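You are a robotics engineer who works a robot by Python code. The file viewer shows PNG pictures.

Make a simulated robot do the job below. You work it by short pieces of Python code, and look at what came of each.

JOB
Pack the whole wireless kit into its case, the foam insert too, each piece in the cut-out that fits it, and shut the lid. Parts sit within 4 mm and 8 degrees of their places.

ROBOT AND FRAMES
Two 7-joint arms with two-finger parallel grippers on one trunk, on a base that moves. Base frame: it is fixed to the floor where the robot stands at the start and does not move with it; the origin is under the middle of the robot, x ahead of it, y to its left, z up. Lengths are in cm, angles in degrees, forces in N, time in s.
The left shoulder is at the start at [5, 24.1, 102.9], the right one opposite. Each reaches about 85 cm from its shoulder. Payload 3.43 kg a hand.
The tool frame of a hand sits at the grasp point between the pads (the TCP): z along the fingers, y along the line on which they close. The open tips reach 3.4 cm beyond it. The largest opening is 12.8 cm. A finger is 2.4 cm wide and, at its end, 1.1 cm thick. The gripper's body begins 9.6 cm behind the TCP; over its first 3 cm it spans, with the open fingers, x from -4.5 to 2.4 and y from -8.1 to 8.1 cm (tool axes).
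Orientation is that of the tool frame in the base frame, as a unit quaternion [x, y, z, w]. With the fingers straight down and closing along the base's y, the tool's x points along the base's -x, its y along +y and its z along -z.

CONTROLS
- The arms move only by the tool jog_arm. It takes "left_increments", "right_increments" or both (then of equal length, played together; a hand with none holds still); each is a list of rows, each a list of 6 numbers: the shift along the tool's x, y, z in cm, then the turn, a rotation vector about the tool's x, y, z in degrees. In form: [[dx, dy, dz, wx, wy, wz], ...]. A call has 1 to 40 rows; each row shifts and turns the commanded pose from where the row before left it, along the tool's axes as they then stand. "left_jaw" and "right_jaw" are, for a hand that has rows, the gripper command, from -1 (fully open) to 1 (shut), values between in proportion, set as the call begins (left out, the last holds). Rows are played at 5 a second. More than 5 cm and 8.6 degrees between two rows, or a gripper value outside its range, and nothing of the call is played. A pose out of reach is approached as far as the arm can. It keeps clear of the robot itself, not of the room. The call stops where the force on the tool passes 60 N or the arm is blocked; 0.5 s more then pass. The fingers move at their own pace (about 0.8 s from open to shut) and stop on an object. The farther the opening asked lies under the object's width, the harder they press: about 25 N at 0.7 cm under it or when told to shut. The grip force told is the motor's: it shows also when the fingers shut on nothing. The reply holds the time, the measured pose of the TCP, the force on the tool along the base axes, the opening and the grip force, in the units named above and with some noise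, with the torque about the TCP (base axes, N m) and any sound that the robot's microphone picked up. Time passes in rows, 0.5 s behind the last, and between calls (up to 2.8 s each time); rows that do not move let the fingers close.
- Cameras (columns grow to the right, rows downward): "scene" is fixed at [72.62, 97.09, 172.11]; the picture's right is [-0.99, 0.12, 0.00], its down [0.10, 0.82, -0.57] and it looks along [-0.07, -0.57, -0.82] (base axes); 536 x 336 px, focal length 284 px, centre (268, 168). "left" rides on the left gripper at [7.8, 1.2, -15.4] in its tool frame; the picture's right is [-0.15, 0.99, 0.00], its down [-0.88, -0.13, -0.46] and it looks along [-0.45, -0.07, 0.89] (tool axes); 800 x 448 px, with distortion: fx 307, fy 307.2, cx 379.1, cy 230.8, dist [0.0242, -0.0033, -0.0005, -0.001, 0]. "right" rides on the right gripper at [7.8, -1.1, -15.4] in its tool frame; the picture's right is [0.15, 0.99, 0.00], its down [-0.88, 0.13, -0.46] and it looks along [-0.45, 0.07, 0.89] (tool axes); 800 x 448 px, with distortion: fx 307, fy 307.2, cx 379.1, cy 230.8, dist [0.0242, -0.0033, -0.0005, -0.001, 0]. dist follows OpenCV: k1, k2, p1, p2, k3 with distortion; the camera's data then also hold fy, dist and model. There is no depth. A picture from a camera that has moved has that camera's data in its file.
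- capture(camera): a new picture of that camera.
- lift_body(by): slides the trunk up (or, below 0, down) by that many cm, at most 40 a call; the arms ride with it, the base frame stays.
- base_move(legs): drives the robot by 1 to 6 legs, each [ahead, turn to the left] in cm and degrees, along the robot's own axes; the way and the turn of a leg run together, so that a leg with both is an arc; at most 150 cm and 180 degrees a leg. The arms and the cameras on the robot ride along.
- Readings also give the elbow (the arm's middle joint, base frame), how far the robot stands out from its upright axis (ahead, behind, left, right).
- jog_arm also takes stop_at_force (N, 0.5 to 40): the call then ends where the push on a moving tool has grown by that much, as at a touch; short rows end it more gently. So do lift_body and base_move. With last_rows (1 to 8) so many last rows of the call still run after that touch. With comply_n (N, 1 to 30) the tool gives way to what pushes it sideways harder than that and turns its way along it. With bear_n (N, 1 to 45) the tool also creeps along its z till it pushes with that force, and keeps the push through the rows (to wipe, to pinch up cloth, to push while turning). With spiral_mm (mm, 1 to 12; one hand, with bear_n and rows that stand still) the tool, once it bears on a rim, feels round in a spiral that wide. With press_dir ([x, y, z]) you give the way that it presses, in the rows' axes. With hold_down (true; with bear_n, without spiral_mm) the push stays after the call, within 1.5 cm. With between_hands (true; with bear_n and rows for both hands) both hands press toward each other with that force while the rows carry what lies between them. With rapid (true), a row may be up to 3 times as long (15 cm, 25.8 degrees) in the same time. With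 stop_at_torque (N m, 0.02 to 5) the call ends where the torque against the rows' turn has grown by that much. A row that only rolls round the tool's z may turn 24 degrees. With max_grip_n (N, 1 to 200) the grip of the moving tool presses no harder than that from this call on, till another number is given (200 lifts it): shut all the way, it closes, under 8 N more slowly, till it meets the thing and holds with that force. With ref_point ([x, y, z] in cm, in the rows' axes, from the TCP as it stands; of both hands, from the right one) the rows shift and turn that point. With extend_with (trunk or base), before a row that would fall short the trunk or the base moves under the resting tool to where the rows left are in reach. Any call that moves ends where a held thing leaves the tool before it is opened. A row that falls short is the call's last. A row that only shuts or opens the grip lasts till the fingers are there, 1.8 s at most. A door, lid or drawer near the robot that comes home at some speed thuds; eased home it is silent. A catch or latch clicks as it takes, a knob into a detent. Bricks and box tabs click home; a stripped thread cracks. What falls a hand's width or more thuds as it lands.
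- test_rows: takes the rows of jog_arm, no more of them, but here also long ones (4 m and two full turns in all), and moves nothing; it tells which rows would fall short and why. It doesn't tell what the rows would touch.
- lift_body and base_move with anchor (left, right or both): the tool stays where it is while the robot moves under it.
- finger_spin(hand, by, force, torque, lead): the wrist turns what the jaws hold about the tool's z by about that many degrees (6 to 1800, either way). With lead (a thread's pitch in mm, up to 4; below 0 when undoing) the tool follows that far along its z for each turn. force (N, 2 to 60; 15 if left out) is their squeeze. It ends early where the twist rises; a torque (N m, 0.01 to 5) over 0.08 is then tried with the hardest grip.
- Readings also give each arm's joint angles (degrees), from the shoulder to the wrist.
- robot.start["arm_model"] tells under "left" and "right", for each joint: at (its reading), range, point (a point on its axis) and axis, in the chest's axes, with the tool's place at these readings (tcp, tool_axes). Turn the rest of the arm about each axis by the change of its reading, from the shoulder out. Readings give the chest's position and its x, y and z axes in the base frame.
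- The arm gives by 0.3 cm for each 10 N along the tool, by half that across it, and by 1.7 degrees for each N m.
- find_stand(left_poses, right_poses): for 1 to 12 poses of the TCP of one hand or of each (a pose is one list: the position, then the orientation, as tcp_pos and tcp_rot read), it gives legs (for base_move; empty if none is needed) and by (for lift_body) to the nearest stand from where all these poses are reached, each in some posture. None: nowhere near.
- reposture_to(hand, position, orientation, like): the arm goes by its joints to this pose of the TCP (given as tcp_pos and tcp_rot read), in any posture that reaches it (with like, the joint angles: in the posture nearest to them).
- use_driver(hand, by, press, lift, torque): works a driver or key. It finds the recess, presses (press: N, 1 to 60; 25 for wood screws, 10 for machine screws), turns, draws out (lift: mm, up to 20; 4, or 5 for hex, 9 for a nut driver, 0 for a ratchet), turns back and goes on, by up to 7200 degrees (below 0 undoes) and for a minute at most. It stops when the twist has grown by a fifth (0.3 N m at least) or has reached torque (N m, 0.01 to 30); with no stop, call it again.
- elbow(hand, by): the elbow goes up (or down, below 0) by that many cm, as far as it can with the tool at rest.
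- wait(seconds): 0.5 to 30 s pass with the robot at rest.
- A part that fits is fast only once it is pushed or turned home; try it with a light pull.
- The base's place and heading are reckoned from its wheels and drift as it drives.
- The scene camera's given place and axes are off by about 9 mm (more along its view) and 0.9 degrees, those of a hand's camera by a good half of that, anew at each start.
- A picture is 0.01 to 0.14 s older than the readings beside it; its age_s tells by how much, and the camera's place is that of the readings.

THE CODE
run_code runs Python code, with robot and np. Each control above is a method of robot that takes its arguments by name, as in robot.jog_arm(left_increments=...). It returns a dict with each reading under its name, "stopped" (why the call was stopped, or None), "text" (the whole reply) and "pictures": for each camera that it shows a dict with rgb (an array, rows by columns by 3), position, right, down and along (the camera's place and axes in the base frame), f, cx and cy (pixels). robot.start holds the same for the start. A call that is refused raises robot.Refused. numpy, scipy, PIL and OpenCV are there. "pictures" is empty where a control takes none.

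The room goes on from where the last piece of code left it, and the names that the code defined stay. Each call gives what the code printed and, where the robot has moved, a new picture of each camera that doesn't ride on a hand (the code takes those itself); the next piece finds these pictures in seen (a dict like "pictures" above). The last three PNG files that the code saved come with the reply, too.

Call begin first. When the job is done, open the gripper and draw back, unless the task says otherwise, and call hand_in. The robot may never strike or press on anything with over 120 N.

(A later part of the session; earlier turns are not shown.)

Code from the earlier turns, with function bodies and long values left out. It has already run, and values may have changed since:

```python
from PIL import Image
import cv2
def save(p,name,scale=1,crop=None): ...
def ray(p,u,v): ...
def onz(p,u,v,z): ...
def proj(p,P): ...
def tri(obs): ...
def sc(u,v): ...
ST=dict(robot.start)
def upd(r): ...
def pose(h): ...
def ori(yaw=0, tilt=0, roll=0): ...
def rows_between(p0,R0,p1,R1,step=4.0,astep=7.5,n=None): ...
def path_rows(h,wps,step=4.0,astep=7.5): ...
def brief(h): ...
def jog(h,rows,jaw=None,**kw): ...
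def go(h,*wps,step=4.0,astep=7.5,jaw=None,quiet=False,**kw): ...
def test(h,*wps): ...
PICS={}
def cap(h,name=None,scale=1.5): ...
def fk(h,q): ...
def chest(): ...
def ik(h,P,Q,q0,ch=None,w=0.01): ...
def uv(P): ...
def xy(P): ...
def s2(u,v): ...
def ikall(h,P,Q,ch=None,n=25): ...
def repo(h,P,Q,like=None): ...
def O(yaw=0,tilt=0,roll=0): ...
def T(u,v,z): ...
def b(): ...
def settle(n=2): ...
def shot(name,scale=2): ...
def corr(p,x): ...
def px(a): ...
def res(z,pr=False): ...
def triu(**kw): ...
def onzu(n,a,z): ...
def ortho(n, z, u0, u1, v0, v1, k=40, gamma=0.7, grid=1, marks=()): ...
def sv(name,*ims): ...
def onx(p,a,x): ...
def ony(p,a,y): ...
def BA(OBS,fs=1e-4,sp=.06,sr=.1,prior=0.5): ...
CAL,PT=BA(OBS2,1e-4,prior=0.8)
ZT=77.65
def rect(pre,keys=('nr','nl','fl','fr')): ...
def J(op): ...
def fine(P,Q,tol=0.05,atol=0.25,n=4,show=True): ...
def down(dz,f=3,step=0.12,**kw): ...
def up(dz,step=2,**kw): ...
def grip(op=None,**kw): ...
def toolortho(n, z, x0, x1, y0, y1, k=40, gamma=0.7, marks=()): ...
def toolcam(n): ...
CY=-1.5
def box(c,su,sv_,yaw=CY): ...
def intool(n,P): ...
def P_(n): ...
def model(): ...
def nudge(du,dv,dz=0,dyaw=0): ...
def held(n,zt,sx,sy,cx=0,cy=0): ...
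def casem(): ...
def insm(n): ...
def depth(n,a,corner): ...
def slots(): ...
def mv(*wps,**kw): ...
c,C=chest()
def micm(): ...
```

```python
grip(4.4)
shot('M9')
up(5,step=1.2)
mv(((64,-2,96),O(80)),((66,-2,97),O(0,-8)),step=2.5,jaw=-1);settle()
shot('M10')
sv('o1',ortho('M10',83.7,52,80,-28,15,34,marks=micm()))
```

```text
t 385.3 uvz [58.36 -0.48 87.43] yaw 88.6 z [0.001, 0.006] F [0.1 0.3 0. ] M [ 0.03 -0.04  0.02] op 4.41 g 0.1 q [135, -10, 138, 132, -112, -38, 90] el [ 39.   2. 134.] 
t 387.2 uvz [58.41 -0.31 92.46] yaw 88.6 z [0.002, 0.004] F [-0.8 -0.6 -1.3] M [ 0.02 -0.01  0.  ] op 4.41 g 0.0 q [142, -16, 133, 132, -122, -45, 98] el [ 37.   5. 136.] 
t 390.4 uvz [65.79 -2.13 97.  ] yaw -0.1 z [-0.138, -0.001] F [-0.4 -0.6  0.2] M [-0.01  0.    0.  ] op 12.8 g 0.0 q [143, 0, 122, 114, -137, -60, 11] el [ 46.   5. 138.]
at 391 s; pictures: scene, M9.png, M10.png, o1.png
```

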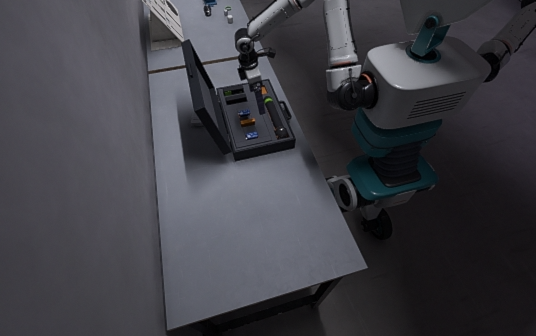

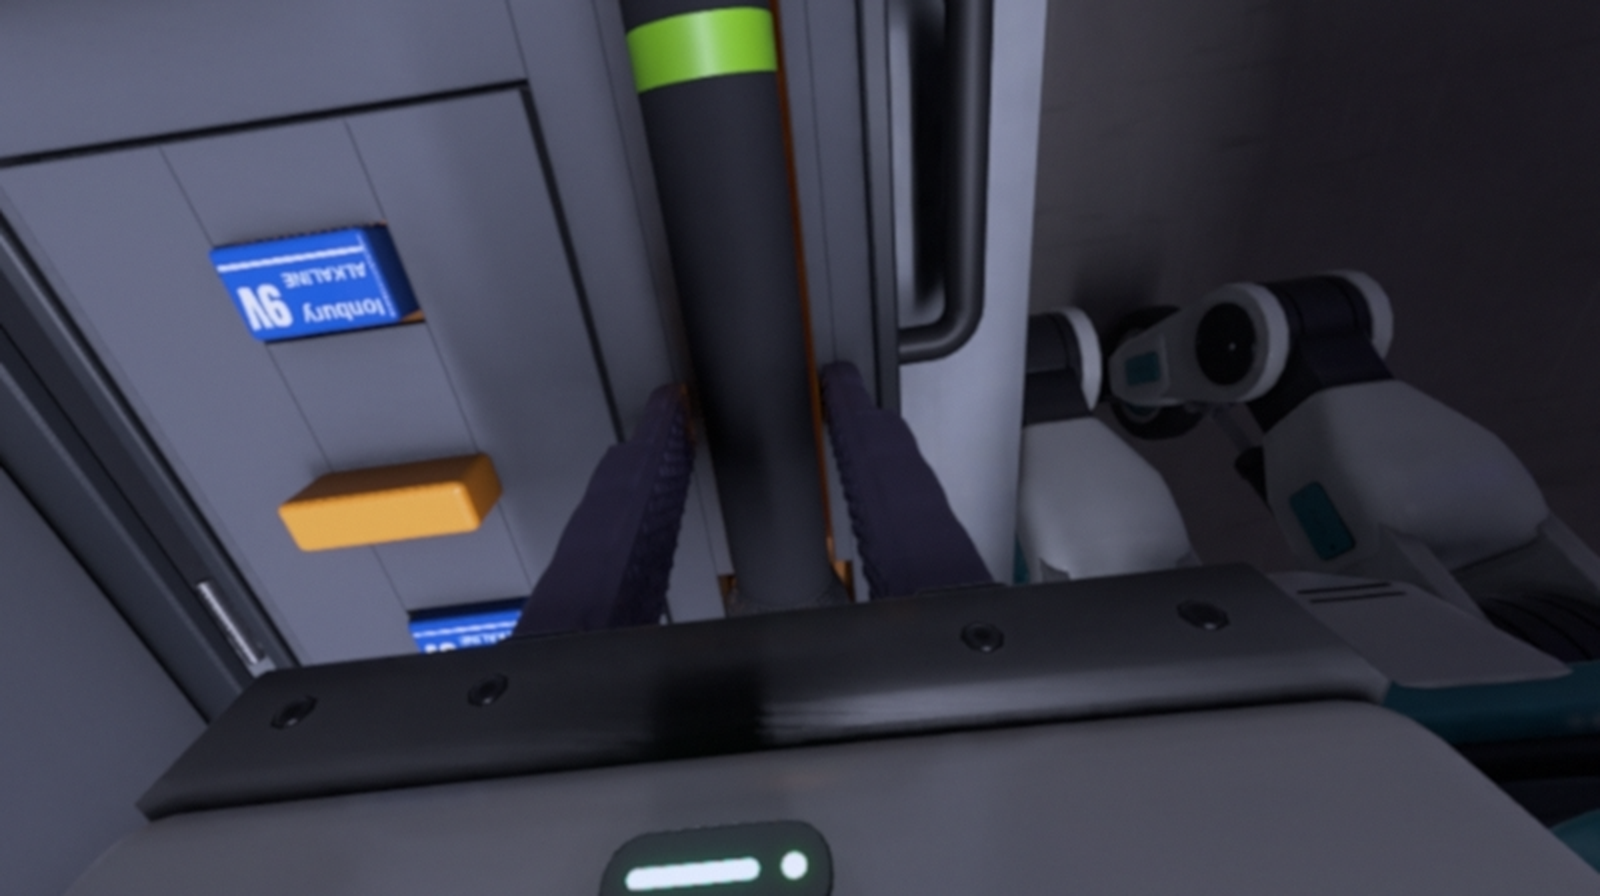

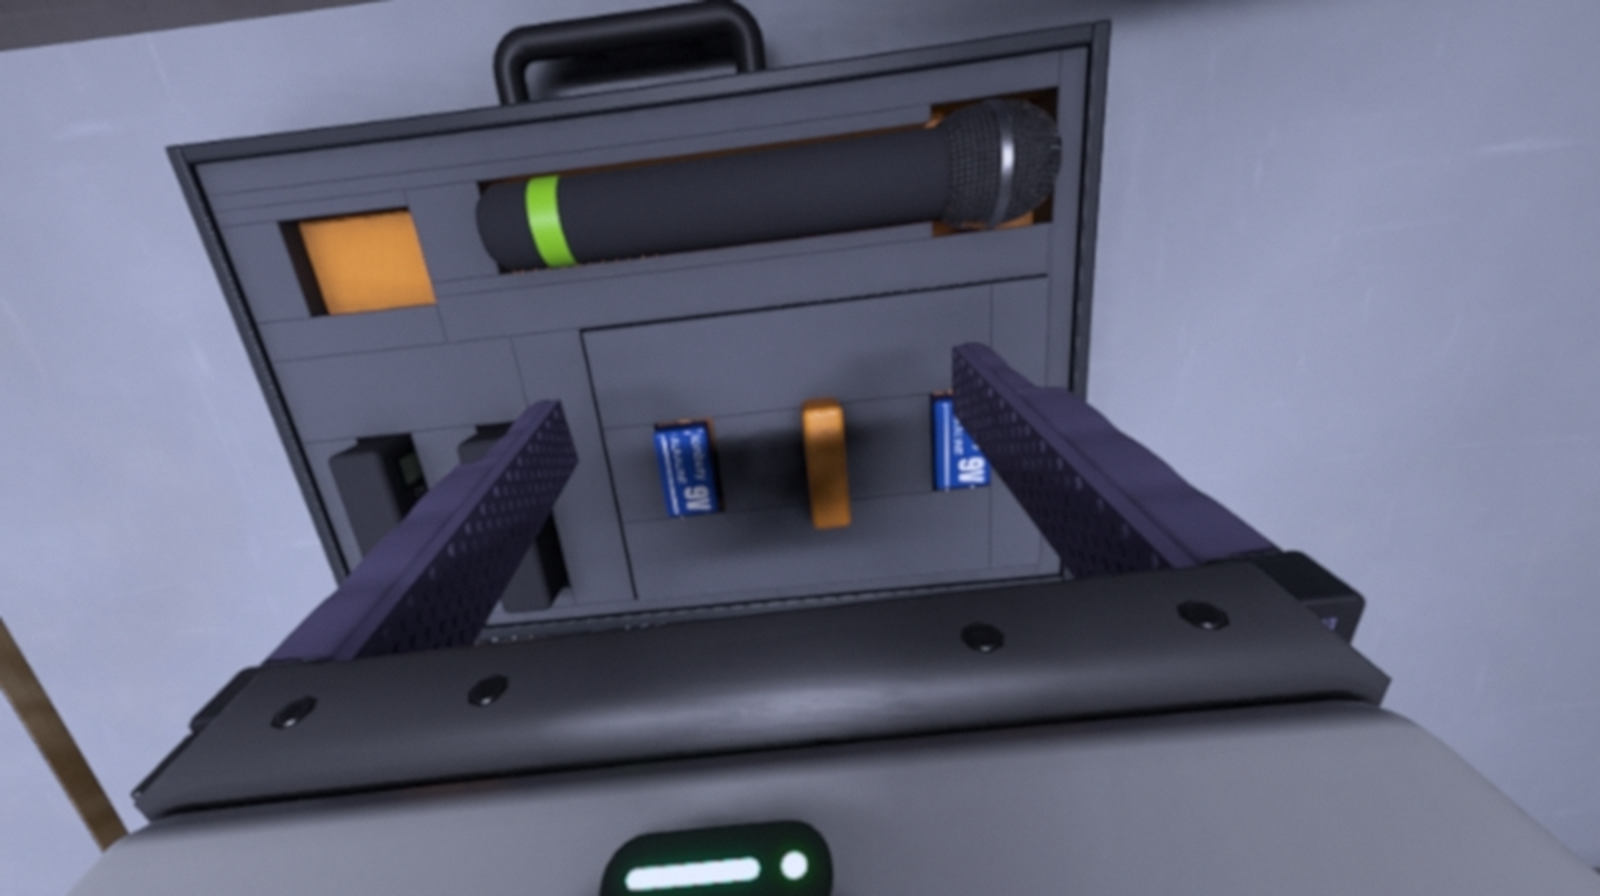

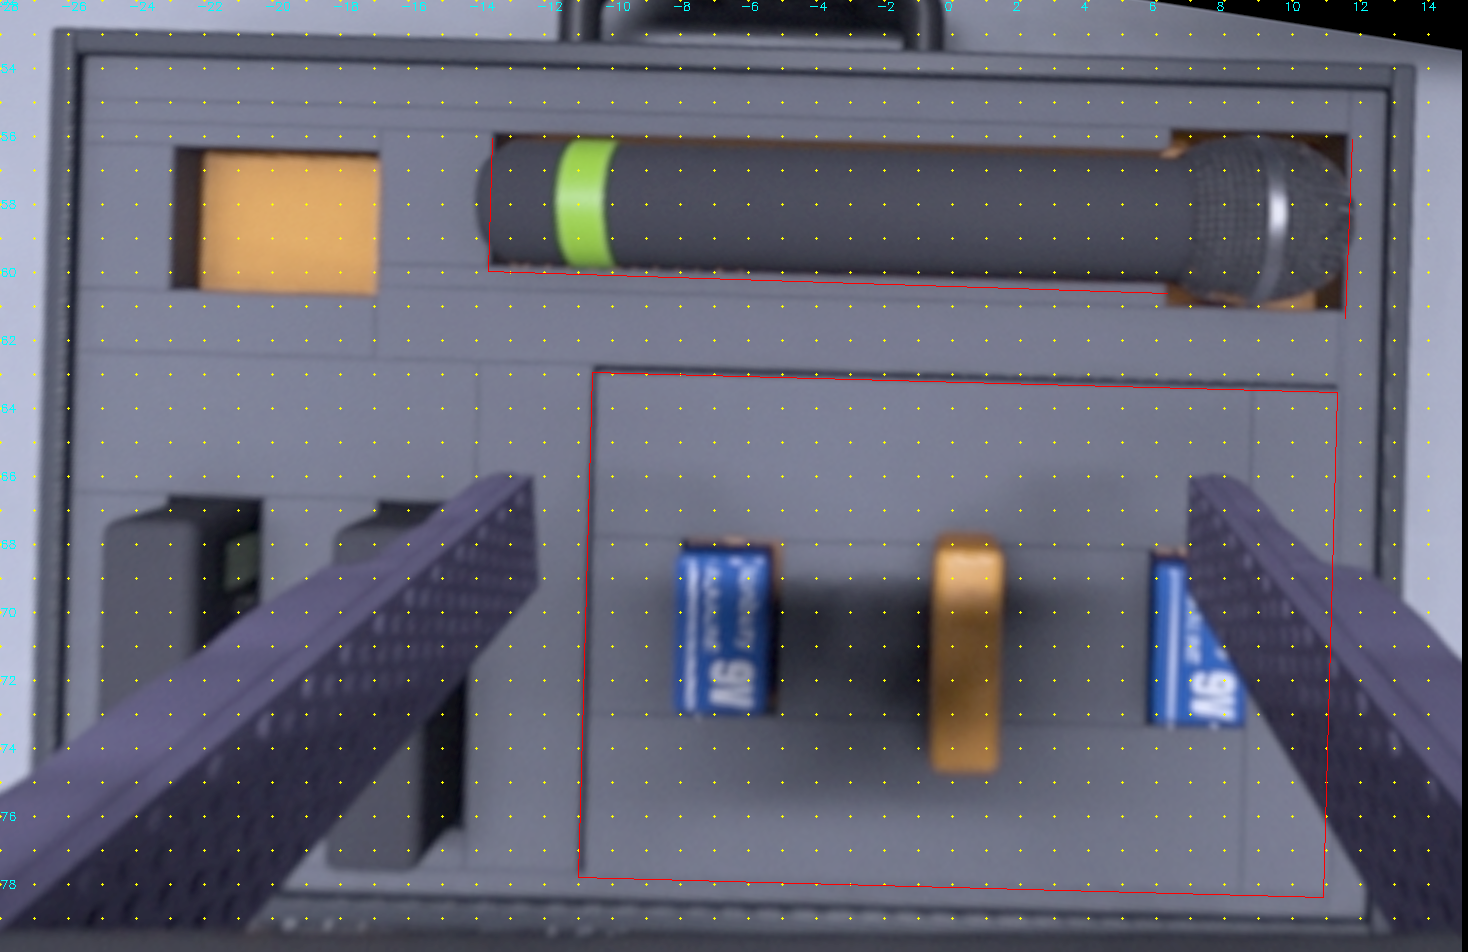

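```python
print('floor',depth('B11',(352,75),PT['m_nr']),depth('G1',(308,86),PT['m_nr']),depth('P7',(353,35),PT['m_nr']),depth('B4',(470,84),PT['m_fr']),depth('K14',(1344,62),PT['m_fl']))
mv(((66,-4,104),O(0,15)),((72,-4,116),O(0,35)),step=3);settle()
shot('N1')
sv('o1',ortho('M10',84.05,54,63,-16,14,45,marks=micm()))
save(seen['scene'],'s.png',6,(130,0,300,140))
```

```text
floor [ 56.03 -13.52  81.91] [ 56.08 -13.54  81.83] [ 56.   -13.49  81.67] [ 59.81 -13.6   81.97] [60.78 11.45 81.26]
t 393.6 uvz [ 68.81  -3.89 109.41] yaw -0.2 z [0.41, -0.002] F [ 0.5 -0.5  0.5] M [-0.02  0.04  0.01] op 12.8 g 0.2 q [157, -19, 128, 115, -164, -49, 39] el [ 35.  12. 140.]  left hand out of reach, approached as far as the arm can: row 7 (row 7: the arm would meet the robot's body; short by 1.9 cm and 3.0 degrees)
Traceback (most recent call last):
  File "code70", line 3, in <module>
    mv(((66,-4,104),O(0,15)),((72,-4,116),O(0,35)),step=3);settle()
    ~~^^^^^^^^^^^^^^^^^^^^^^^^^^^^^^^^^^^^^^^^^^^^^^^^^^^^
  File "code65", line 5, in mv
    if 'out of reach' in r['text']: raise RuntimeError('fell short')
                                    ^^^^^^^^^^^^^^^^^^^^^^^^^^^^^^^^
RuntimeError: fell short
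at 394 s; pictures: scene
```

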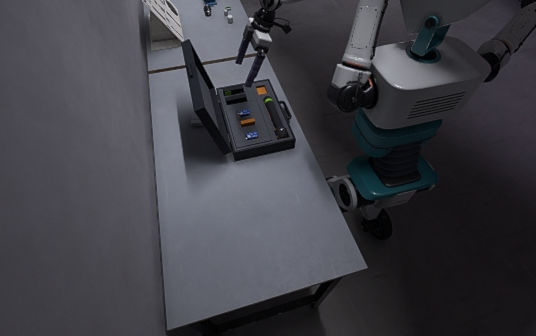

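```python
shot('N1')
def bandw(n,z):
    im=toolortho(n,z,8.5,11,-3,3,200,gamma=1).astype(float)
    g=im[...,1]-im[...,2]; g[(im[...,0]>im[...,1])]=0
    rows=g[int((11-10.1)*200):int((11-9.6)*200)]
    pr=np.median(rows,0);th=np.percentile(pr[pr>15],40)/2
    i=np.where(pr>th)[0];return i[0]/200-3,i[-1]/200-3,(i[-1]-i[0])/200
for n in('M4','M5','M7','M8','M9'):print(n,bandw(n,2.9))
# axis height from silhouettes in two views
def tang(n,a): 
    o,d=ray(P_(n),*px(a));return uv(o),uv(d)
print('head',triu(M10=(999,164),N1=(0,0)) if 0 else '')
sv('o1',ortho('M10',83.65,54,63,-16,14,50,marks=micm()))
sv('o2',toolortho('M8',2.9,-9,11.5,-3,3,50),toolortho('M9',2.9,-9,11.5,-3,3,50),toolortho('M9',3.78,-9,11.5,-3,3,50))
```

```text
M4 (np.float64(-1.73), np.float64(1.8150000000000004), np.float64(3.545))
M5 (np.float64(-1.73), np.float64(1.8200000000000003), np.float64(3.55))
M7 (np.float64(-1.705), np.float64(1.9349999999999996), np.float64(3.64))
M8 (np.float64(-1.7), np.float64(1.9349999999999996), np.float64(3.635))
M9 (np.float64(-1.655), np.float64(1.87), np.float64(3.525))
head
at 394 s; pictures: scene, N1.png, o1.png, o2.png
```

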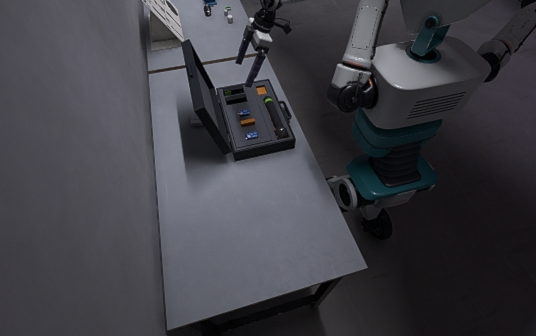

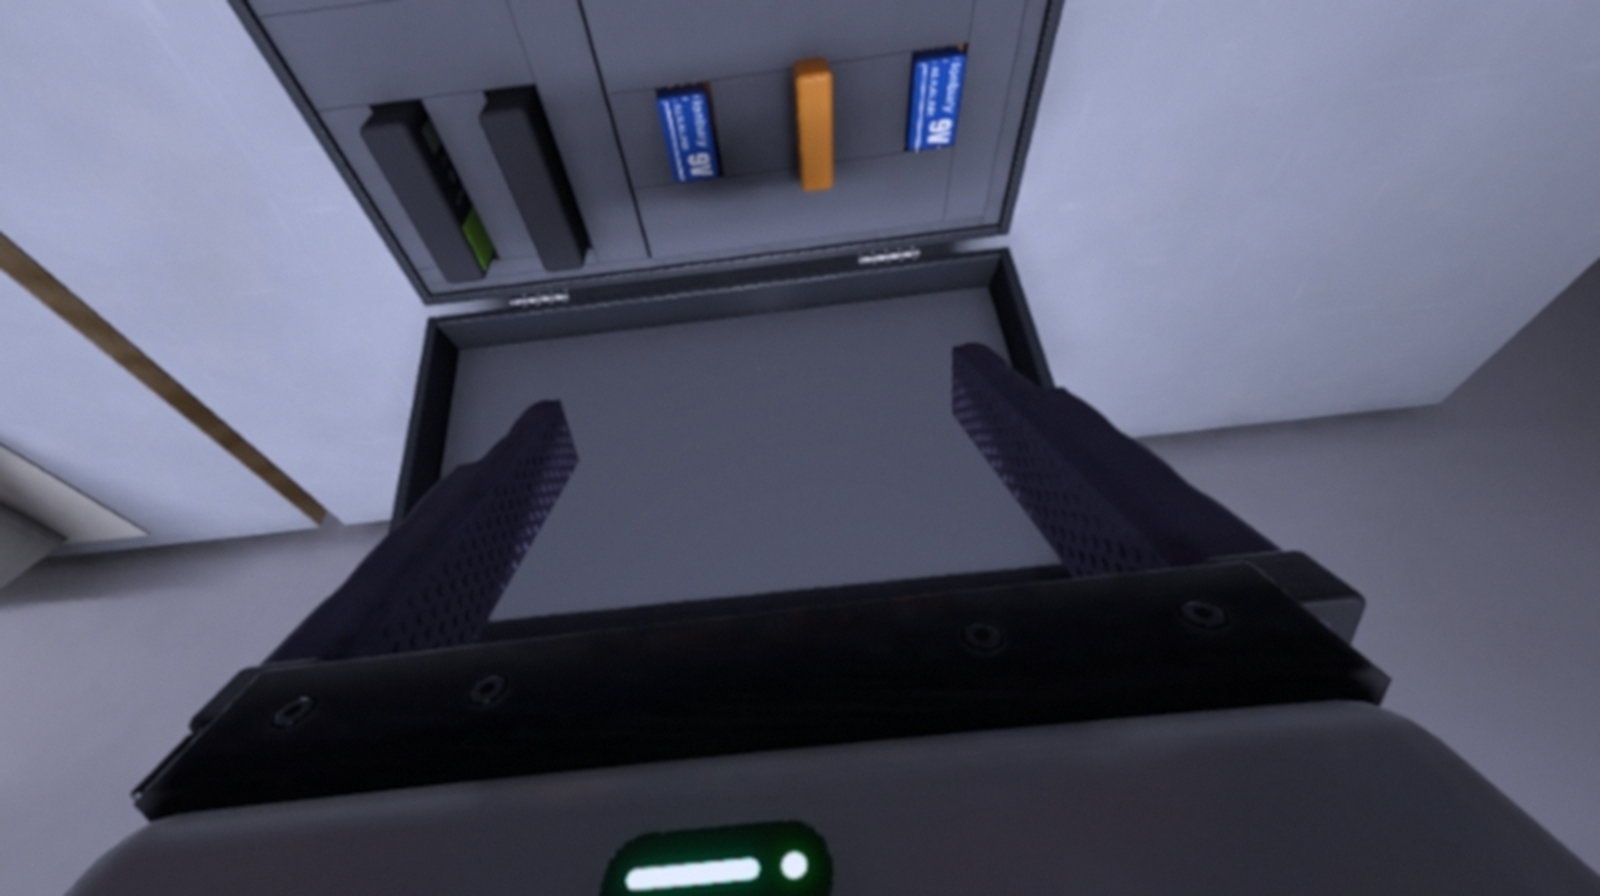

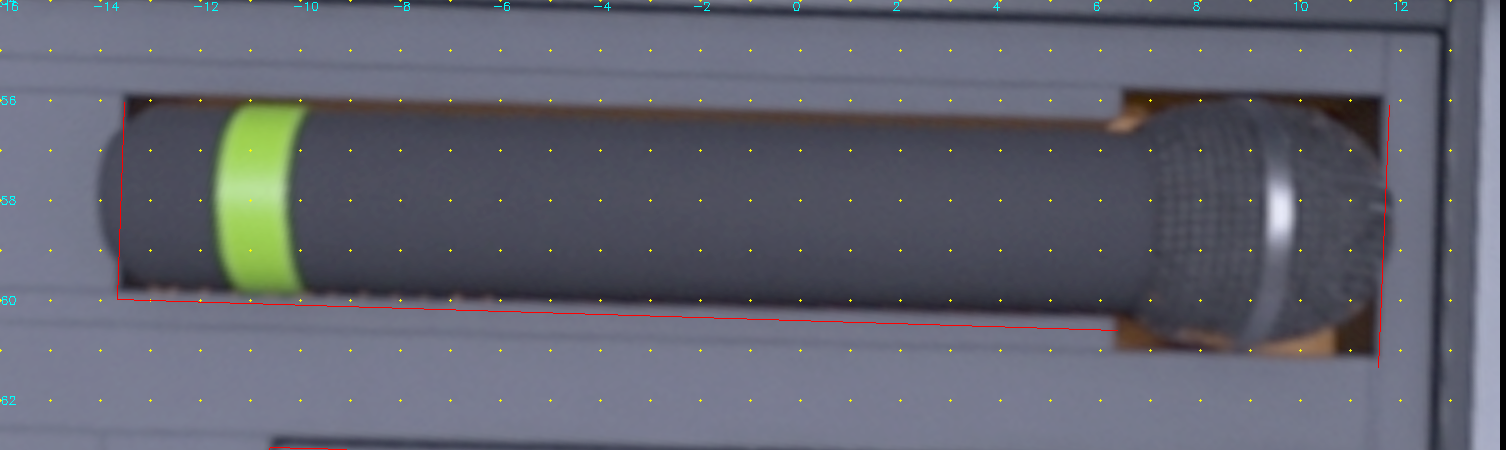

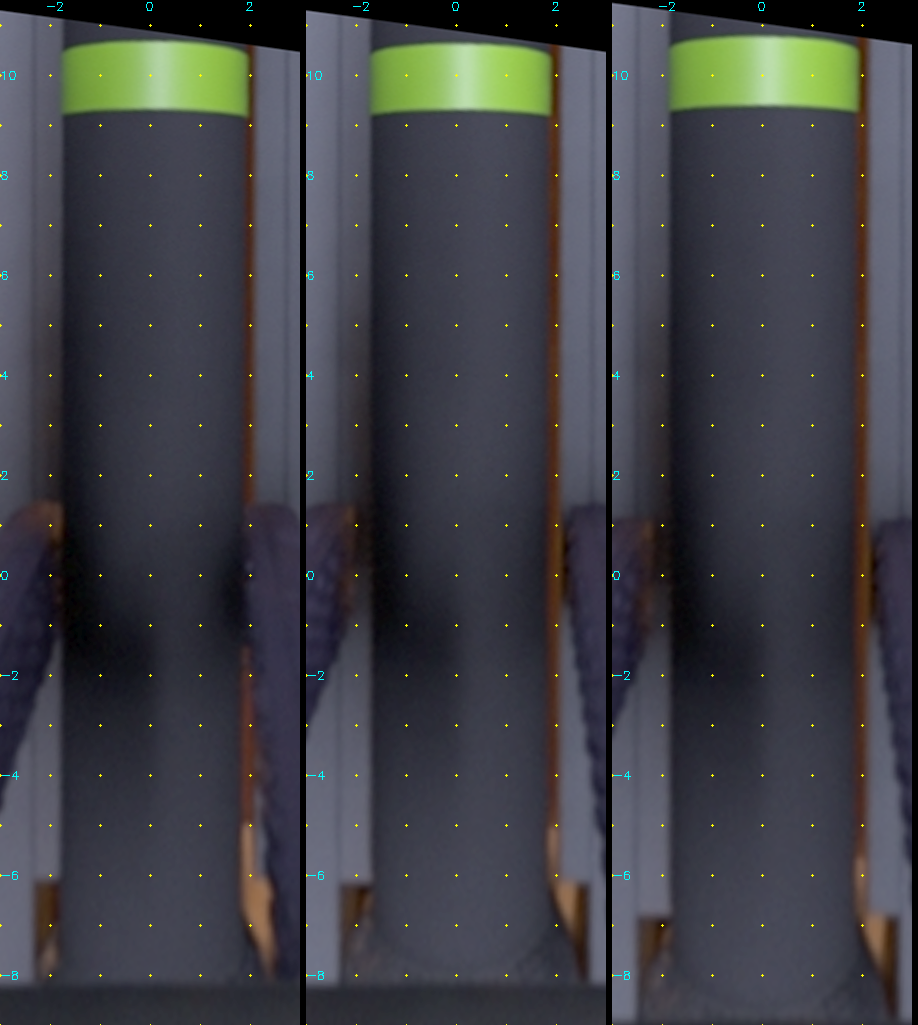

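```python
mv(((66,-4,100),O(0,8)),((63,-9,93),O(0)),step=2.5,jaw=1)
out=[]
for u,v,z0 in((57.95,-10.0,90.3),(58.3,4.0,90.3),(64.8,2.5,88.4),(64.5,-12.5,88.4)):
    mv(((u,v,92.5),O(CY)),step=2.5);mv(((u,v,z0),O(CY)),step=1)
    down(1.8,f=4);out.append((u,v,ST['left_tcp_pos'][2]));up(92.5-ST['left_tcp_pos'][2],step=1.5)
print(out)
```

```text
t 396.1 uvz [62.95 -9.08 93.09] yaw 0.4 z [0.002, 0.004] F [-0.9  0.9  0.2] M [-0.03 -0.02 -0.02] op 0.01 g 18.5 q [135, -8, 133, 110, -131, -51, 23] el [ 41.   1. 134.] 
t 397.0 uvz [57.99 -9.99 92.53] yaw -1.5 z [-0.004, 0.004] F [ 0.6 -0.5 -0.8] M [0.   0.01 0.  ] op 0.01 g 19.1 q [136, -14, 138, 113, -129, -51, 26] el [ 38.   2. 134.] 
t 397.9 uvz [ 57.98 -10.06  90.37] yaw -1.5 z [-0.002, -0.004] F [-0.1 -0.9 -1.3] M [ 0.02 -0.01 -0.05] op 0.01 g 18.7 q [134, -13, 139, 114, -126, -47, 24] el [ 38.   1. 133.] 
STOPPED stopped in row 11 (left hand): the force on the tool changed by as much as was asked; the commanded pose now lies on the row's line, as far along as the tool got
t 400.6 uvz [ 58.   -10.05  89.33] yaw -1.5 z [-0.0, -0.004] F [-0.1 -0.2  0.5] M [-0.03  0.01 -0.02] op 0.01 g 18.5 q [132, -12, 140, 114, -125, -46, 23] el [ 38.   1. 133.] stopped in row 11 (left hand): the force on the tool changed by as much as was asked; the commanded pose now lies on the row's line, as far along as the tool got
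t 401.6 uvz [ 58.11 -10.01  92.63] yaw -1.5 z [-0.001, -0.006] F [-0.  -0.8  0.4] M [0.01 0.06 0.  ] op 0.01 g 18.5 q [135, -15, 137, 114, -128, -51, 24] el [ 37.   2. 134.] 
t 403.5 uvz [58.23  3.91 92.47] yaw -1.8 z [-0.0, -0.002] F [0.5 0.9 0.7] M [ 0.01 -0.   -0.02] op 0.01 g 19.6 q [149, -12, 133, 140, -126, -38, 4] el [ 39.   8. 139.] 
t 404.5 uvz [58.24  4.11 90.31] yaw -1.2 z [-0.0, -0.002] F [ 1.  -0.3 -0.4] M [0.02 0.02 0.  ] op 0.01 g 19.1 q [147, -7, 136, 140, -122, -33, 0] el [ 41.   6. 139.] 
STOPPED stopped in row 10 (left hand): the force on the tool changed by as much as was asked; the commanded pose now lies on the row's line, as far along as the tool got
t 407.0 uvz [58.26  4.14 89.4 ] yaw -1.2 z [0.002, -0.002] F [0.2 0.9 0. ] M [ 0.01 -0.03 -0.01] op 0.01 g 18.6 q [146, -5, 137, 140, -121, -30, -1] el [ 42.   6. 138.] stopped in row 10 (left hand): the force on the tool changed by as much as was asked; the commanded pose now lies on the row's line, as far along as the tool got
t 408.0 uvz [58.37  4.08 92.38] yaw -1.3 z [0.0, 0.002] F [-0.1  0.8  0.7] M [-0.04  0.03  0.  ] op 0.01 g 18.8 q [149, -12, 133, 140, -126, -38, 3] el [ 39.   7. 139.] 
t 409.1 uvz [64.68  2.62 92.63] yaw -1.3 z [-0.004, 0.002] F [-0.9 -0.1  0.6] M [-0.01 -0.01  0.03] op 0.01 g 18.8 q [144, -3, 125, 129, -131, -42, 2] el [ 44.   5. 138.] 
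t 410.5 uvz [64.82  2.4  88.34] yaw -1.8 z [0.006, -0.003] F [ 0.9 -0.5 -0.5] M [ 0.    0.02 -0.01] op 0.01 g 19.4 q [141, 4, 131, 129, -126, -32, -3] el [ 47.   4. 137.] 
STOPPED stopped in row 8 (left hand): the force on the tool changed by as much as was asked; the commanded pose now lies on the row's line, as far along as the tool got
t 412.5 uvz [64.86  2.42 87.69] yaw -1.8 z [0.006, -0.003] F [ 0.1 -0.3  1.1] M [ 0.05 -0.01  0.03] op 0.01 g 18.9 q [140, 5, 132, 129, -124, -31, -4] el [ 48.   4. 136.] stopped in row 8 (left hand): the force on the tool changed by as much as was asked; the commanded pose now lies on the row's line, as far along as the tool got
t 413.9 uvz [65.03  2.55 92.58] yaw -1.8 z [0.006, -0.005] F [-0.4 -0.8  0.5] M [0.01 0.04 0.  ] op 0.01 g 19.1 q [143, -3, 125, 129, -130, -42, 0] el [ 44.   5. 138.] 
t 415.7 uvz [ 64.27 -12.6   92.44] yaw -1.6 z [-0.001, 0.008] F [-0.7  0.9  0.1] M [ 0.01 -0.02  0.02] op 0.01 g 18.2 q [127, -7, 129, 100, -128, -57, 22] el [ 42.  -1. 131.] 
t 417.1 uvz [ 64.52 -12.53  88.43] yaw -1.2 z [-0.0, -0.004] F [-0.6  0.3  0.3] M [ 0.01 -0.    0.  ] op 0.01 g 19.2 q [123, -5, 132, 101, -123, -52, 19] el [ 42.  -2. 130.] 
STOPPED stopped in row 11 (left hand): the force on the tool changed by as much as was asked; the commanded pose now lies on the row's line, as far along as the tool got
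t 419.8 uvz [ 64.6  -12.52  87.4 ] yaw -1.2 z [-0.0, -0.004] F [0.3 1.  1.2] M [ 0.    0.   -0.03] op 0.01 g 18.7 q [121, -6, 130, 101, -120, -53, 17] el [ 42.  -3. 128.] stopped in row 11 (left hand): the force on the tool changed by as much as was asked; the commanded pose now lies on the row's line, as far along as the tool got
t 421.1 uvz [ 64.77 -12.63  92.57] yaw -1.2 z [0.002, -0.004] F [ 0.4 -0.1  0.3] M [ 0.01 -0.    0.02] op 0.01 g 18.4 q [125, -8, 126, 101, -124, -59, 20] el [ 41.  -1. 131.] 
[(57.95, -10.0, 89.33), (58.3, 4.0, 89.4), (64.8, 2.5, 87.69), (64.5, -12.5, 87.4)]
at 421 s; pictures: scene
```

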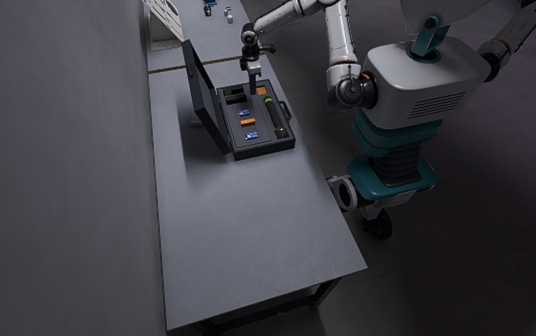

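```python
wps=[((70,-5,98),O(0)),((73,20,100),O(-20)),((85,38,104),O(-70,25)),((88,34,108),O(-80,45))]
t=test('left',*[(T(*p),q) for p,q in wps]);print(t)
if 'every row' in t:
    mv(*wps,step=3,jaw=-1);settle();shot('N2')
```

```text
left hand would fall short: row 4 (row 4: joint 1, 6 at its end (1 is at the shoulder); short by 1.4 cm and 5.0 degrees; another posture of the arm reaches the last pose; with extend_with the robot looks for a place from which the rows are in reach)
at 421 s; pictures: scene
```

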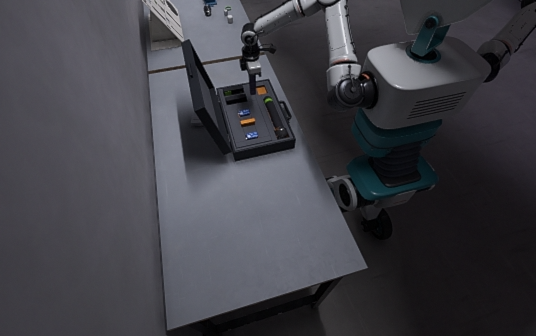

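```python
mv(((70,-5,98),O(0)),((73,20,100),O(-20)),step=3,jaw=-1)
r=upd(robot.lift_body(by=8));print(r['stopped'],uv(ST['chest position']));b()
wps=[((82,34,108),O(-55,30)),((85,30,112),O(-65,48))]
t=test('left',*[(T(*p),q) for p,q in wps]);print(t)
if 'every row' in t:
    mv(*wps,step=3);settle();shot('N2')
```

```text
t 424.2 uvz [73.12 20.16 99.71] yaw -20.1 z [0.001, -0.004] F [-0.3 -0.4  0.2] M [ 0.04 -0.01 -0.02] op 12.82 g 0.0 q [148, 9, 85, 128, -139, -55, -51] el [ 51.   8. 139.] 
None [ 20.54  29.94 121.45]
t 425.7 uvz [ 73.01  19.95 107.73] yaw -20.0 z [0.001, -0.004] F [0.3 0.5 0.3] M [0.02 0.02 0.  ] op 12.82 g 0.0 q [148, 9, 85, 128, -138, -55, -51] el [ 51.   8. 147.] 
every row is in reach
t 428.2 uvz [ 85.06  29.96 112.13] yaw -65.2 z [0.31, -0.67] F [-0.  -0.3  0.4] M [-0.01 -0.01  0.  ] op 12.82 g 0.0 q [170, 46, 42, 105, -100, -96, -143] el [ 67.  21. 142.]
at 429 s; pictures: scene, N2.png
```

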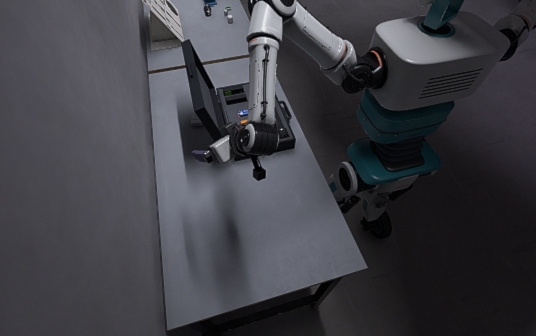

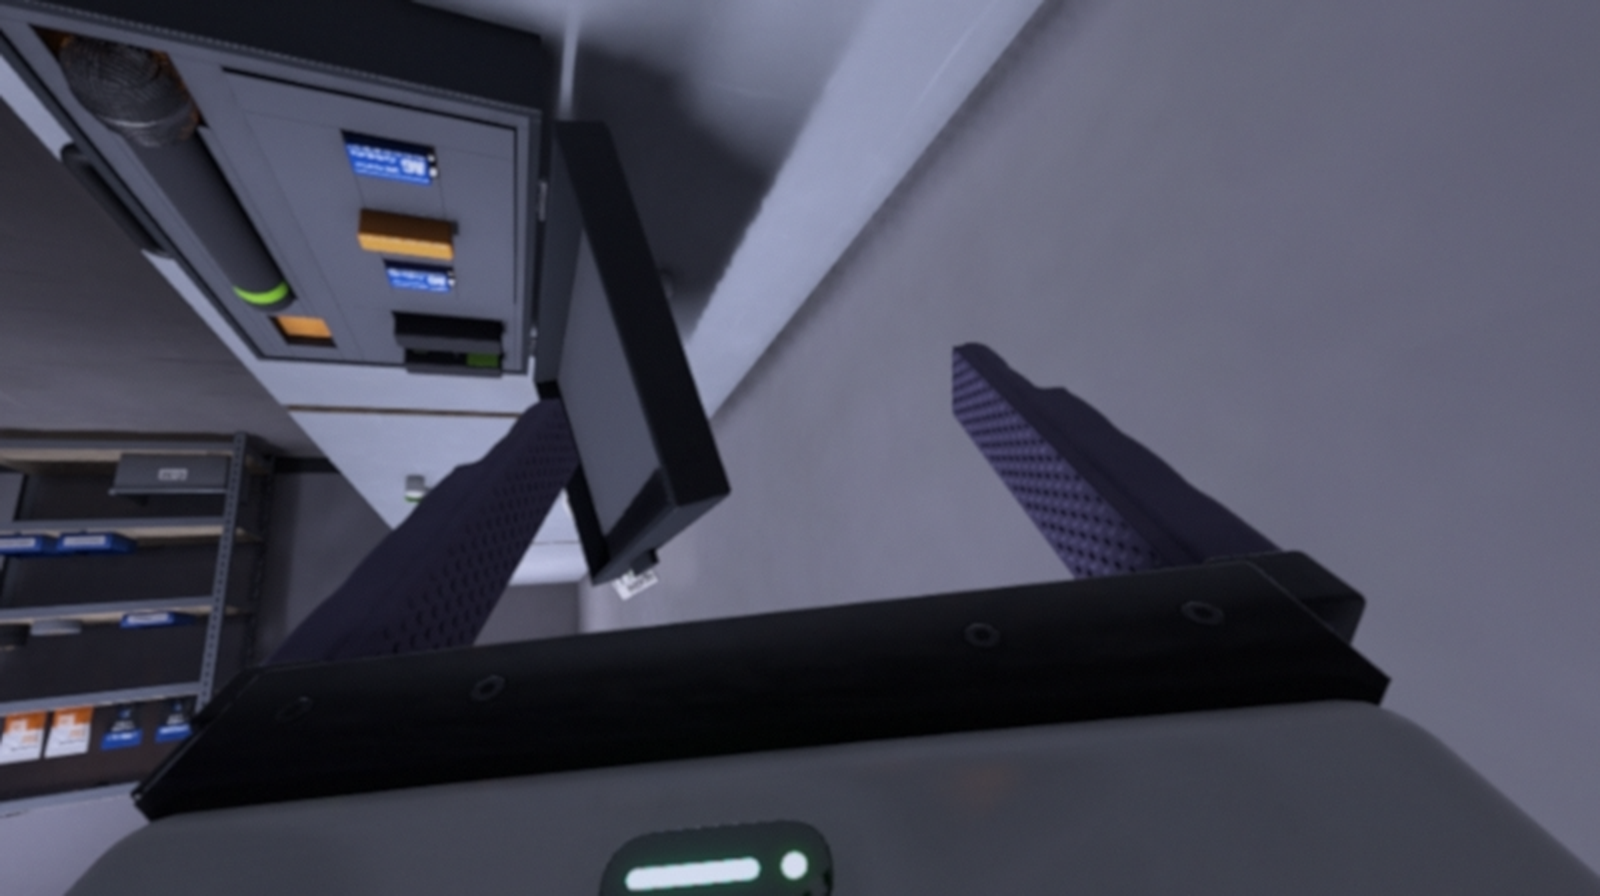

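```python
for wps in ([((92,28,108),O(-75,35)),((98,24,106),O(-92,25))],[((92,28,108),O(-70,35)),((98,24,106),O(-80,25))]):
    t=test('left',*[(T(*p),q) for p,q in wps]);print(t)
    if 'every row' in t:
        mv(*wps,step=3,jaw=J(11));settle();shot('N3')
        im=Image.fromarray((255*(PICS['N3']['rgb']/255.)**0.55).astype(np.uint8)).resize((1600,896),Image.LANCZOS);im.save('N3.png');break
```

```text
every row is in reach
t 430.8 uvz [ 98.11  23.86 105.92] yaw -92.3 z [-0.019, -0.424] F [ 0.5 -0.3  0.6] M [-0.02 -0.01  0.02] op 11.0 g 0.1 q [151, 65, 61, 58, -105, -94, -128] el [ 73.  19. 132.]
at 432 s; pictures: scene, N3.png
```

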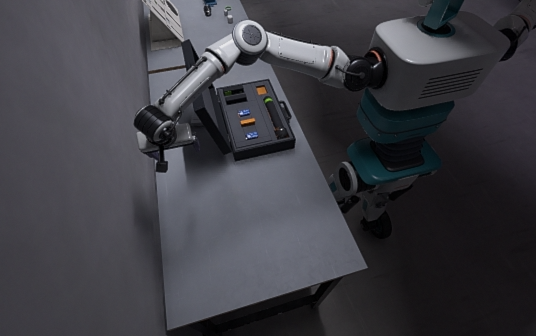

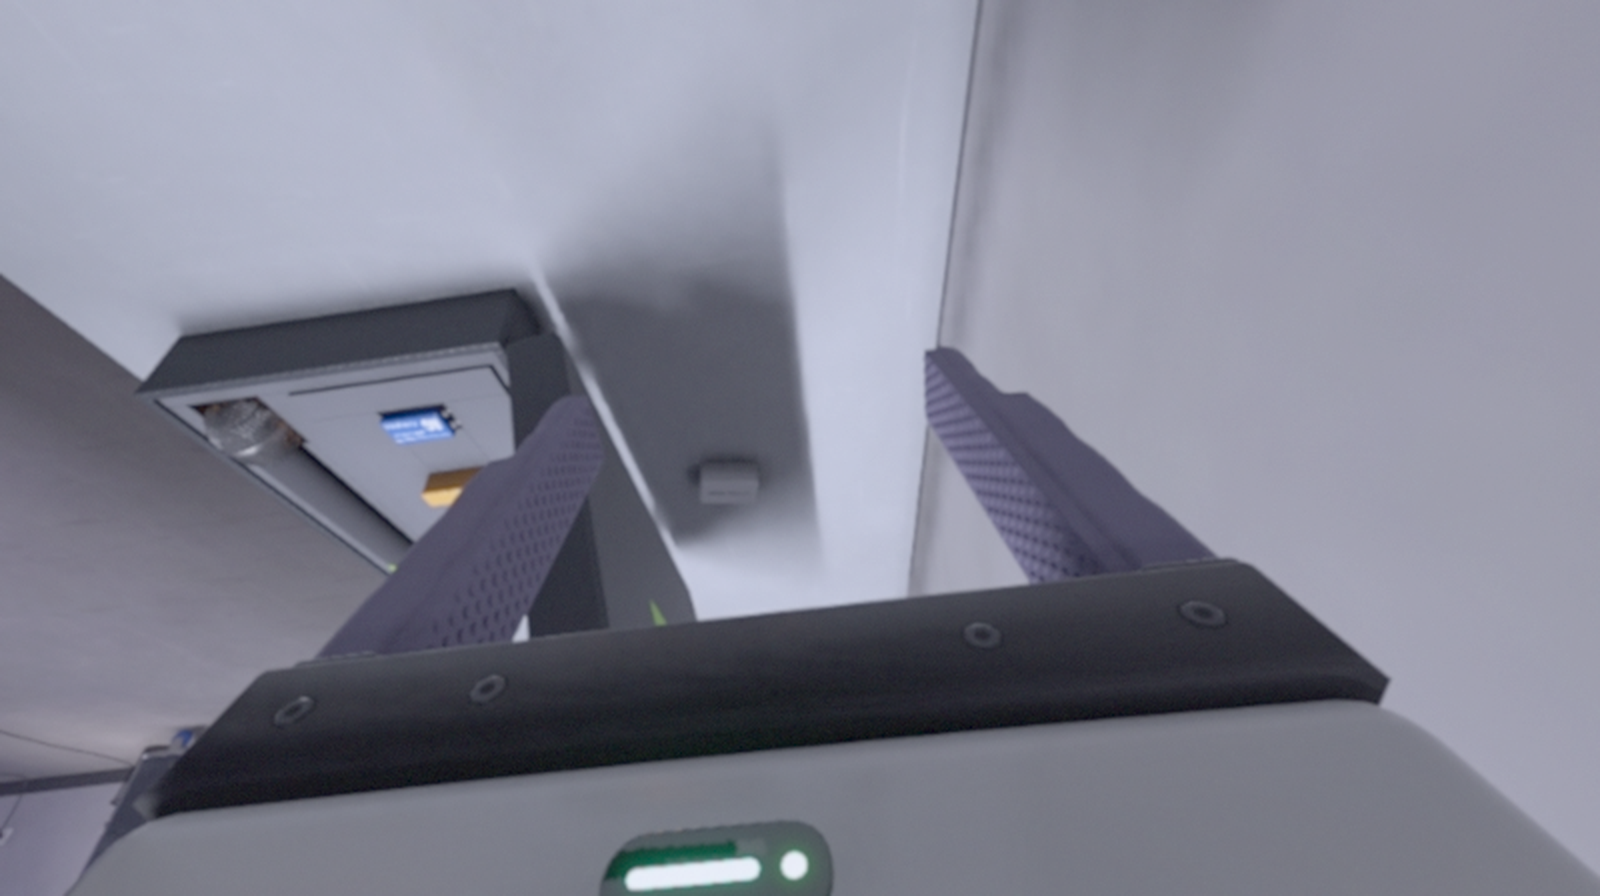

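```python
for a in[(700,462),(758,462),(759,502),(700,502)]:print(onzu('N3',a,ZT),onzu('N3',a,ZT+2.3))
def crop(n,x0,y0,x1,y1,k=8,g=0.55):
    a=PICS[n]['rgb'][y0//2:y1//2,x0//2:x1//2].astype(float);a=(a/max(a.max(),1))**g*255
    return cv2.resize(a.astype(np.uint8),None,fx=k,fy=k,interpolation=cv2.INTER_CUBIC)
sv('o1',crop('N3',660,420,800,540,10,1))
# lid corners on the left side plane
def onv(n,a,v):
    o,d=ray(P_(n),*px(a));o=uv(o);d=uv(d);return o+d*(v-o[1])/d[1]
for nm,a,v in[('rim hinge',(553,121),12.9),('out hinge',(605,123),12.8),('rim top',(680,508),12.7),('out top',(731,492),12.6),('rim top R',(593,585),-27)]:print(nm,onv('N2',a,v))
print('hinge',triu(N1=(889,257),M9=(226,622),B4=(1078,574)),triu(N1=(539,299),K14=(742,538),B4=(504,634)))
print('rim low',triu(N1=(1009,248),K14=(1373,485),B6=(1193,483),N2=(553,121)),triu(N1=(428,317),K14=(596,558),B6=(397,576)))
sv('o2',crop('N2',540,420,780,640,7))
```

```text
[ 87.79 -11.36  77.65] [88.5  -8.49 79.95]
[ 93.62 -12.8   77.65] [93.99 -9.84 79.95]
[ 92.5  -20.13  77.65] [ 92.93 -16.74  79.95]
[ 86.04 -18.46  77.65] [ 86.85 -15.17  79.95]
rim hinge [80.57 12.9  85.28]
out hinge [83.72 12.8  84.58]
rim top [ 86.84  12.7  109.84]
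out top [ 89.91  12.6  108.96]
rim top R [ 85.6  -27.   109.77]
hinge (array([80.21,  5.01, 84.2 ]), [0.13, 0.08, 0.16]) (array([ 79.61, -19.15,  84.01]), [0.09, 0.12, 0.1])
rim low (array([80.47, 12.57, 84.85]), [0.1, 0.2, 0.15, 0.14]) (array([ 79.65, -27.13,  84.33]), [0.04, 0.18, 0.15])
at 432 s; pictures: o1.png, o2.png
```

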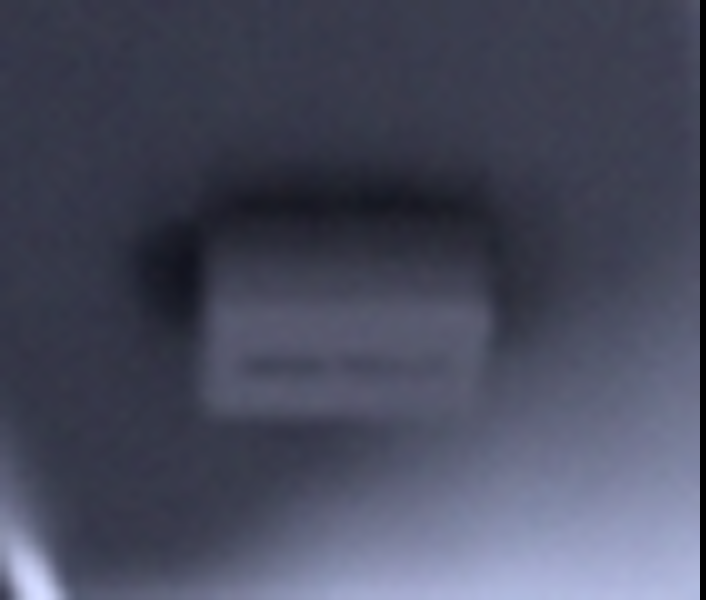

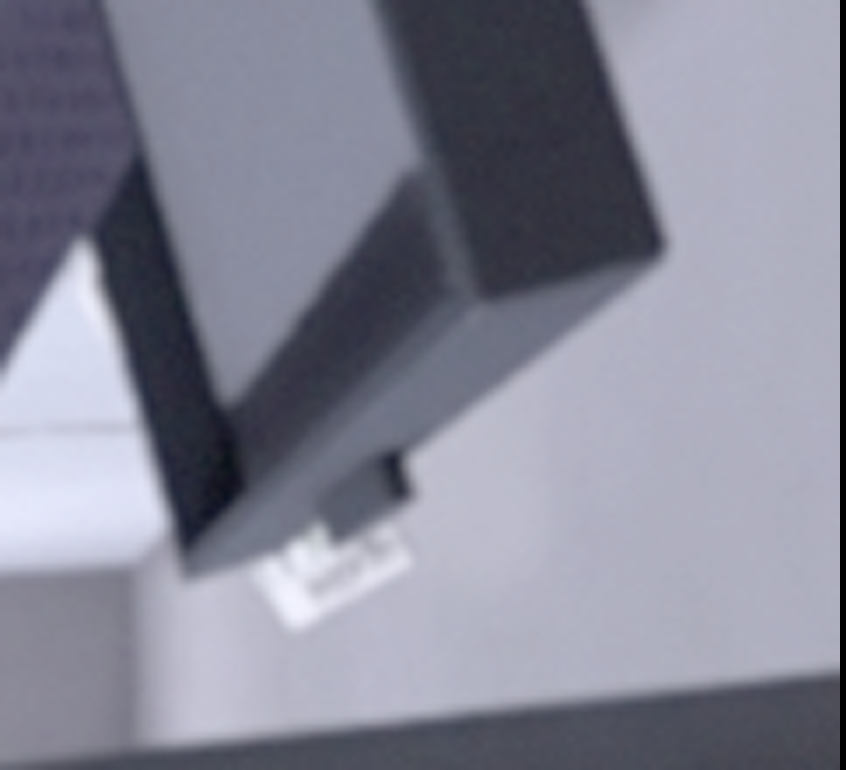

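```python
wps=[((92,28,112),O(-90,10)),((88,24,118),O(-91.5)),((88,5,118),O(-91.5))]
t=test('left',*[(T(*p),q) for p,q in wps]);print(t)
assert 'every row' in t
mv(*wps,step=2.5,jaw=J(7));settle();shot('Q1')
```

```text
every row is in reach
t 435.4 uvz [ 88.11   5.04 117.78] yaw -91.6 z [0.002, 0.007] F [0.5 0.1 0.4] M [-0.03 -0.02  0.  ] op 6.99 g 0.0 q [118, 26, 72, 72, -113, -102, -104] el [ 59.   0. 135.]
at 436 s; pictures: scene, Q1.png
```

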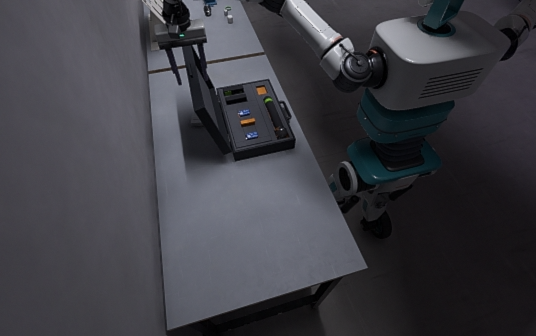

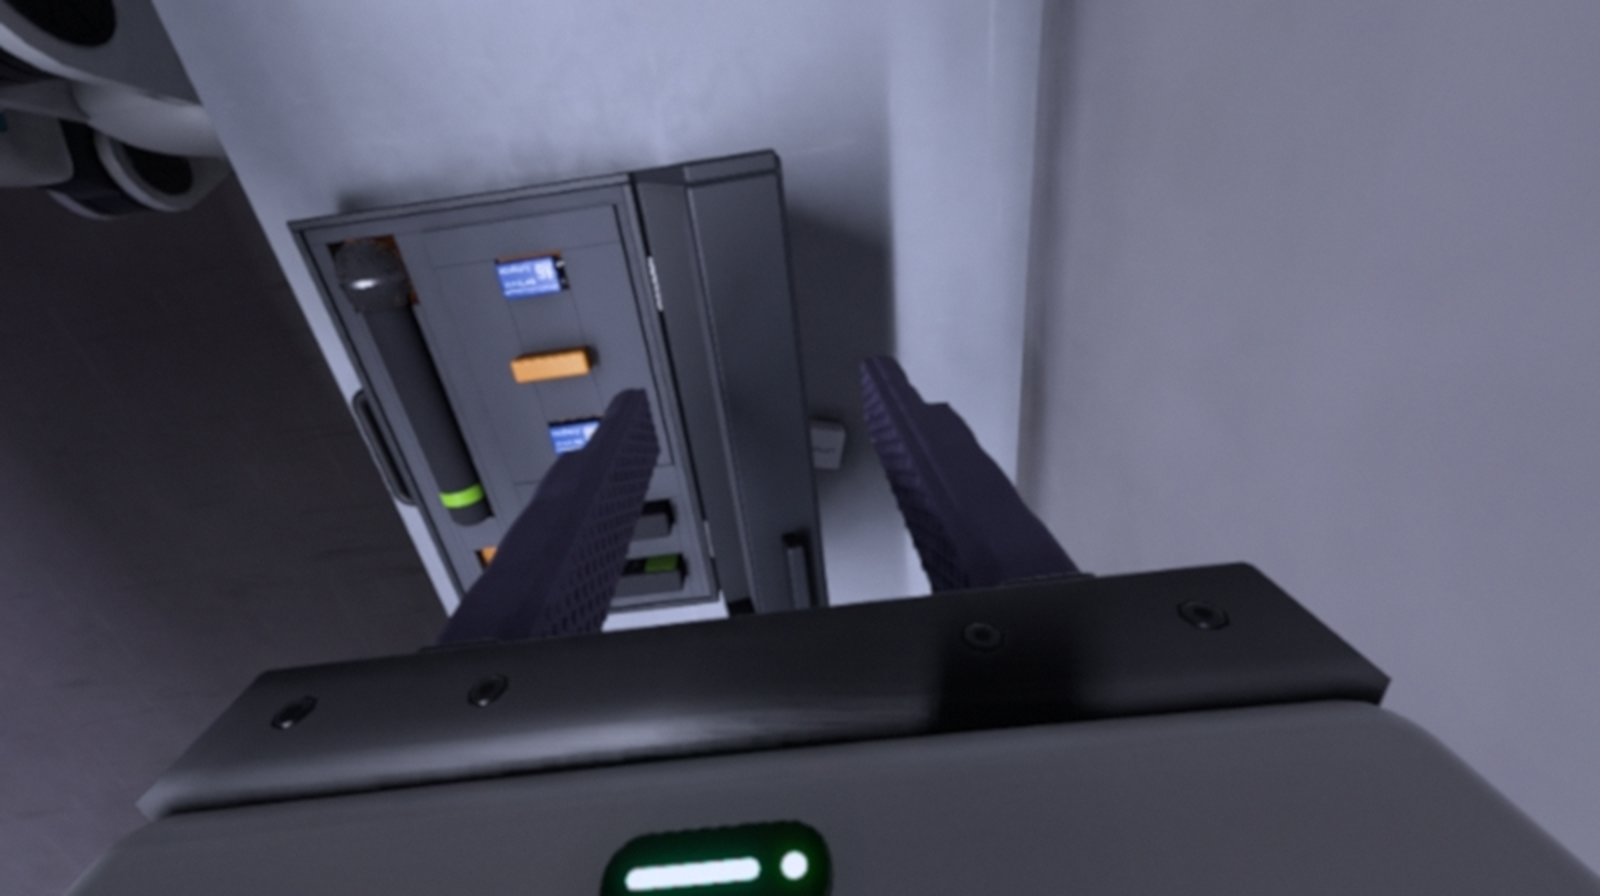

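```python
print('rim top',triu(Q1=(684,166),N2=(680,508)),'out top',triu(Q1=(775,150),N2=(731,492)))
print('tab base in',triu(Q1=(781,535),N2=(645,552)),'base out',triu(Q1=(803,532),N2=(655,549)),'tip out',triu(Q1=(806,546),N2=(659,562)),'tip in',triu(Q1=(785,549),N2=(650,565)))
print('box',triu(Q1=(840,467),N3=(758,502)),triu(Q1=(846,432),N3=(759,480)))
sv('o1',crop('Q1',730,400,900,630,8,0.6),crop('L3',0,740,200,880,6,0.6))
```

```text
rim top (array([ 86.89,  12.46, 109.79]), [0.01, 0.01]) out top (array([ 90.02,  12.41, 108.91]), [0.04, 0.04])
tab base in (array([ 87.71,  -3.11, 109.82]), [0.22, 0.22]) base out (array([ 88.64,  -3.29, 109.58]), [0.3, 0.3]) tip out (array([ 88.8 ,  -3.31, 110.65]), [0.2, 0.2]) tip in (array([ 87.95,  -3.13, 110.88]), [0.11, 0.11])
box (array([ 92.88, -15.66,  80.64]), [0.09, 0.09]) (array([ 93.71, -12.09,  80.49]), [0.04, 0.04])
at 436 s; pictures: o1.png
```

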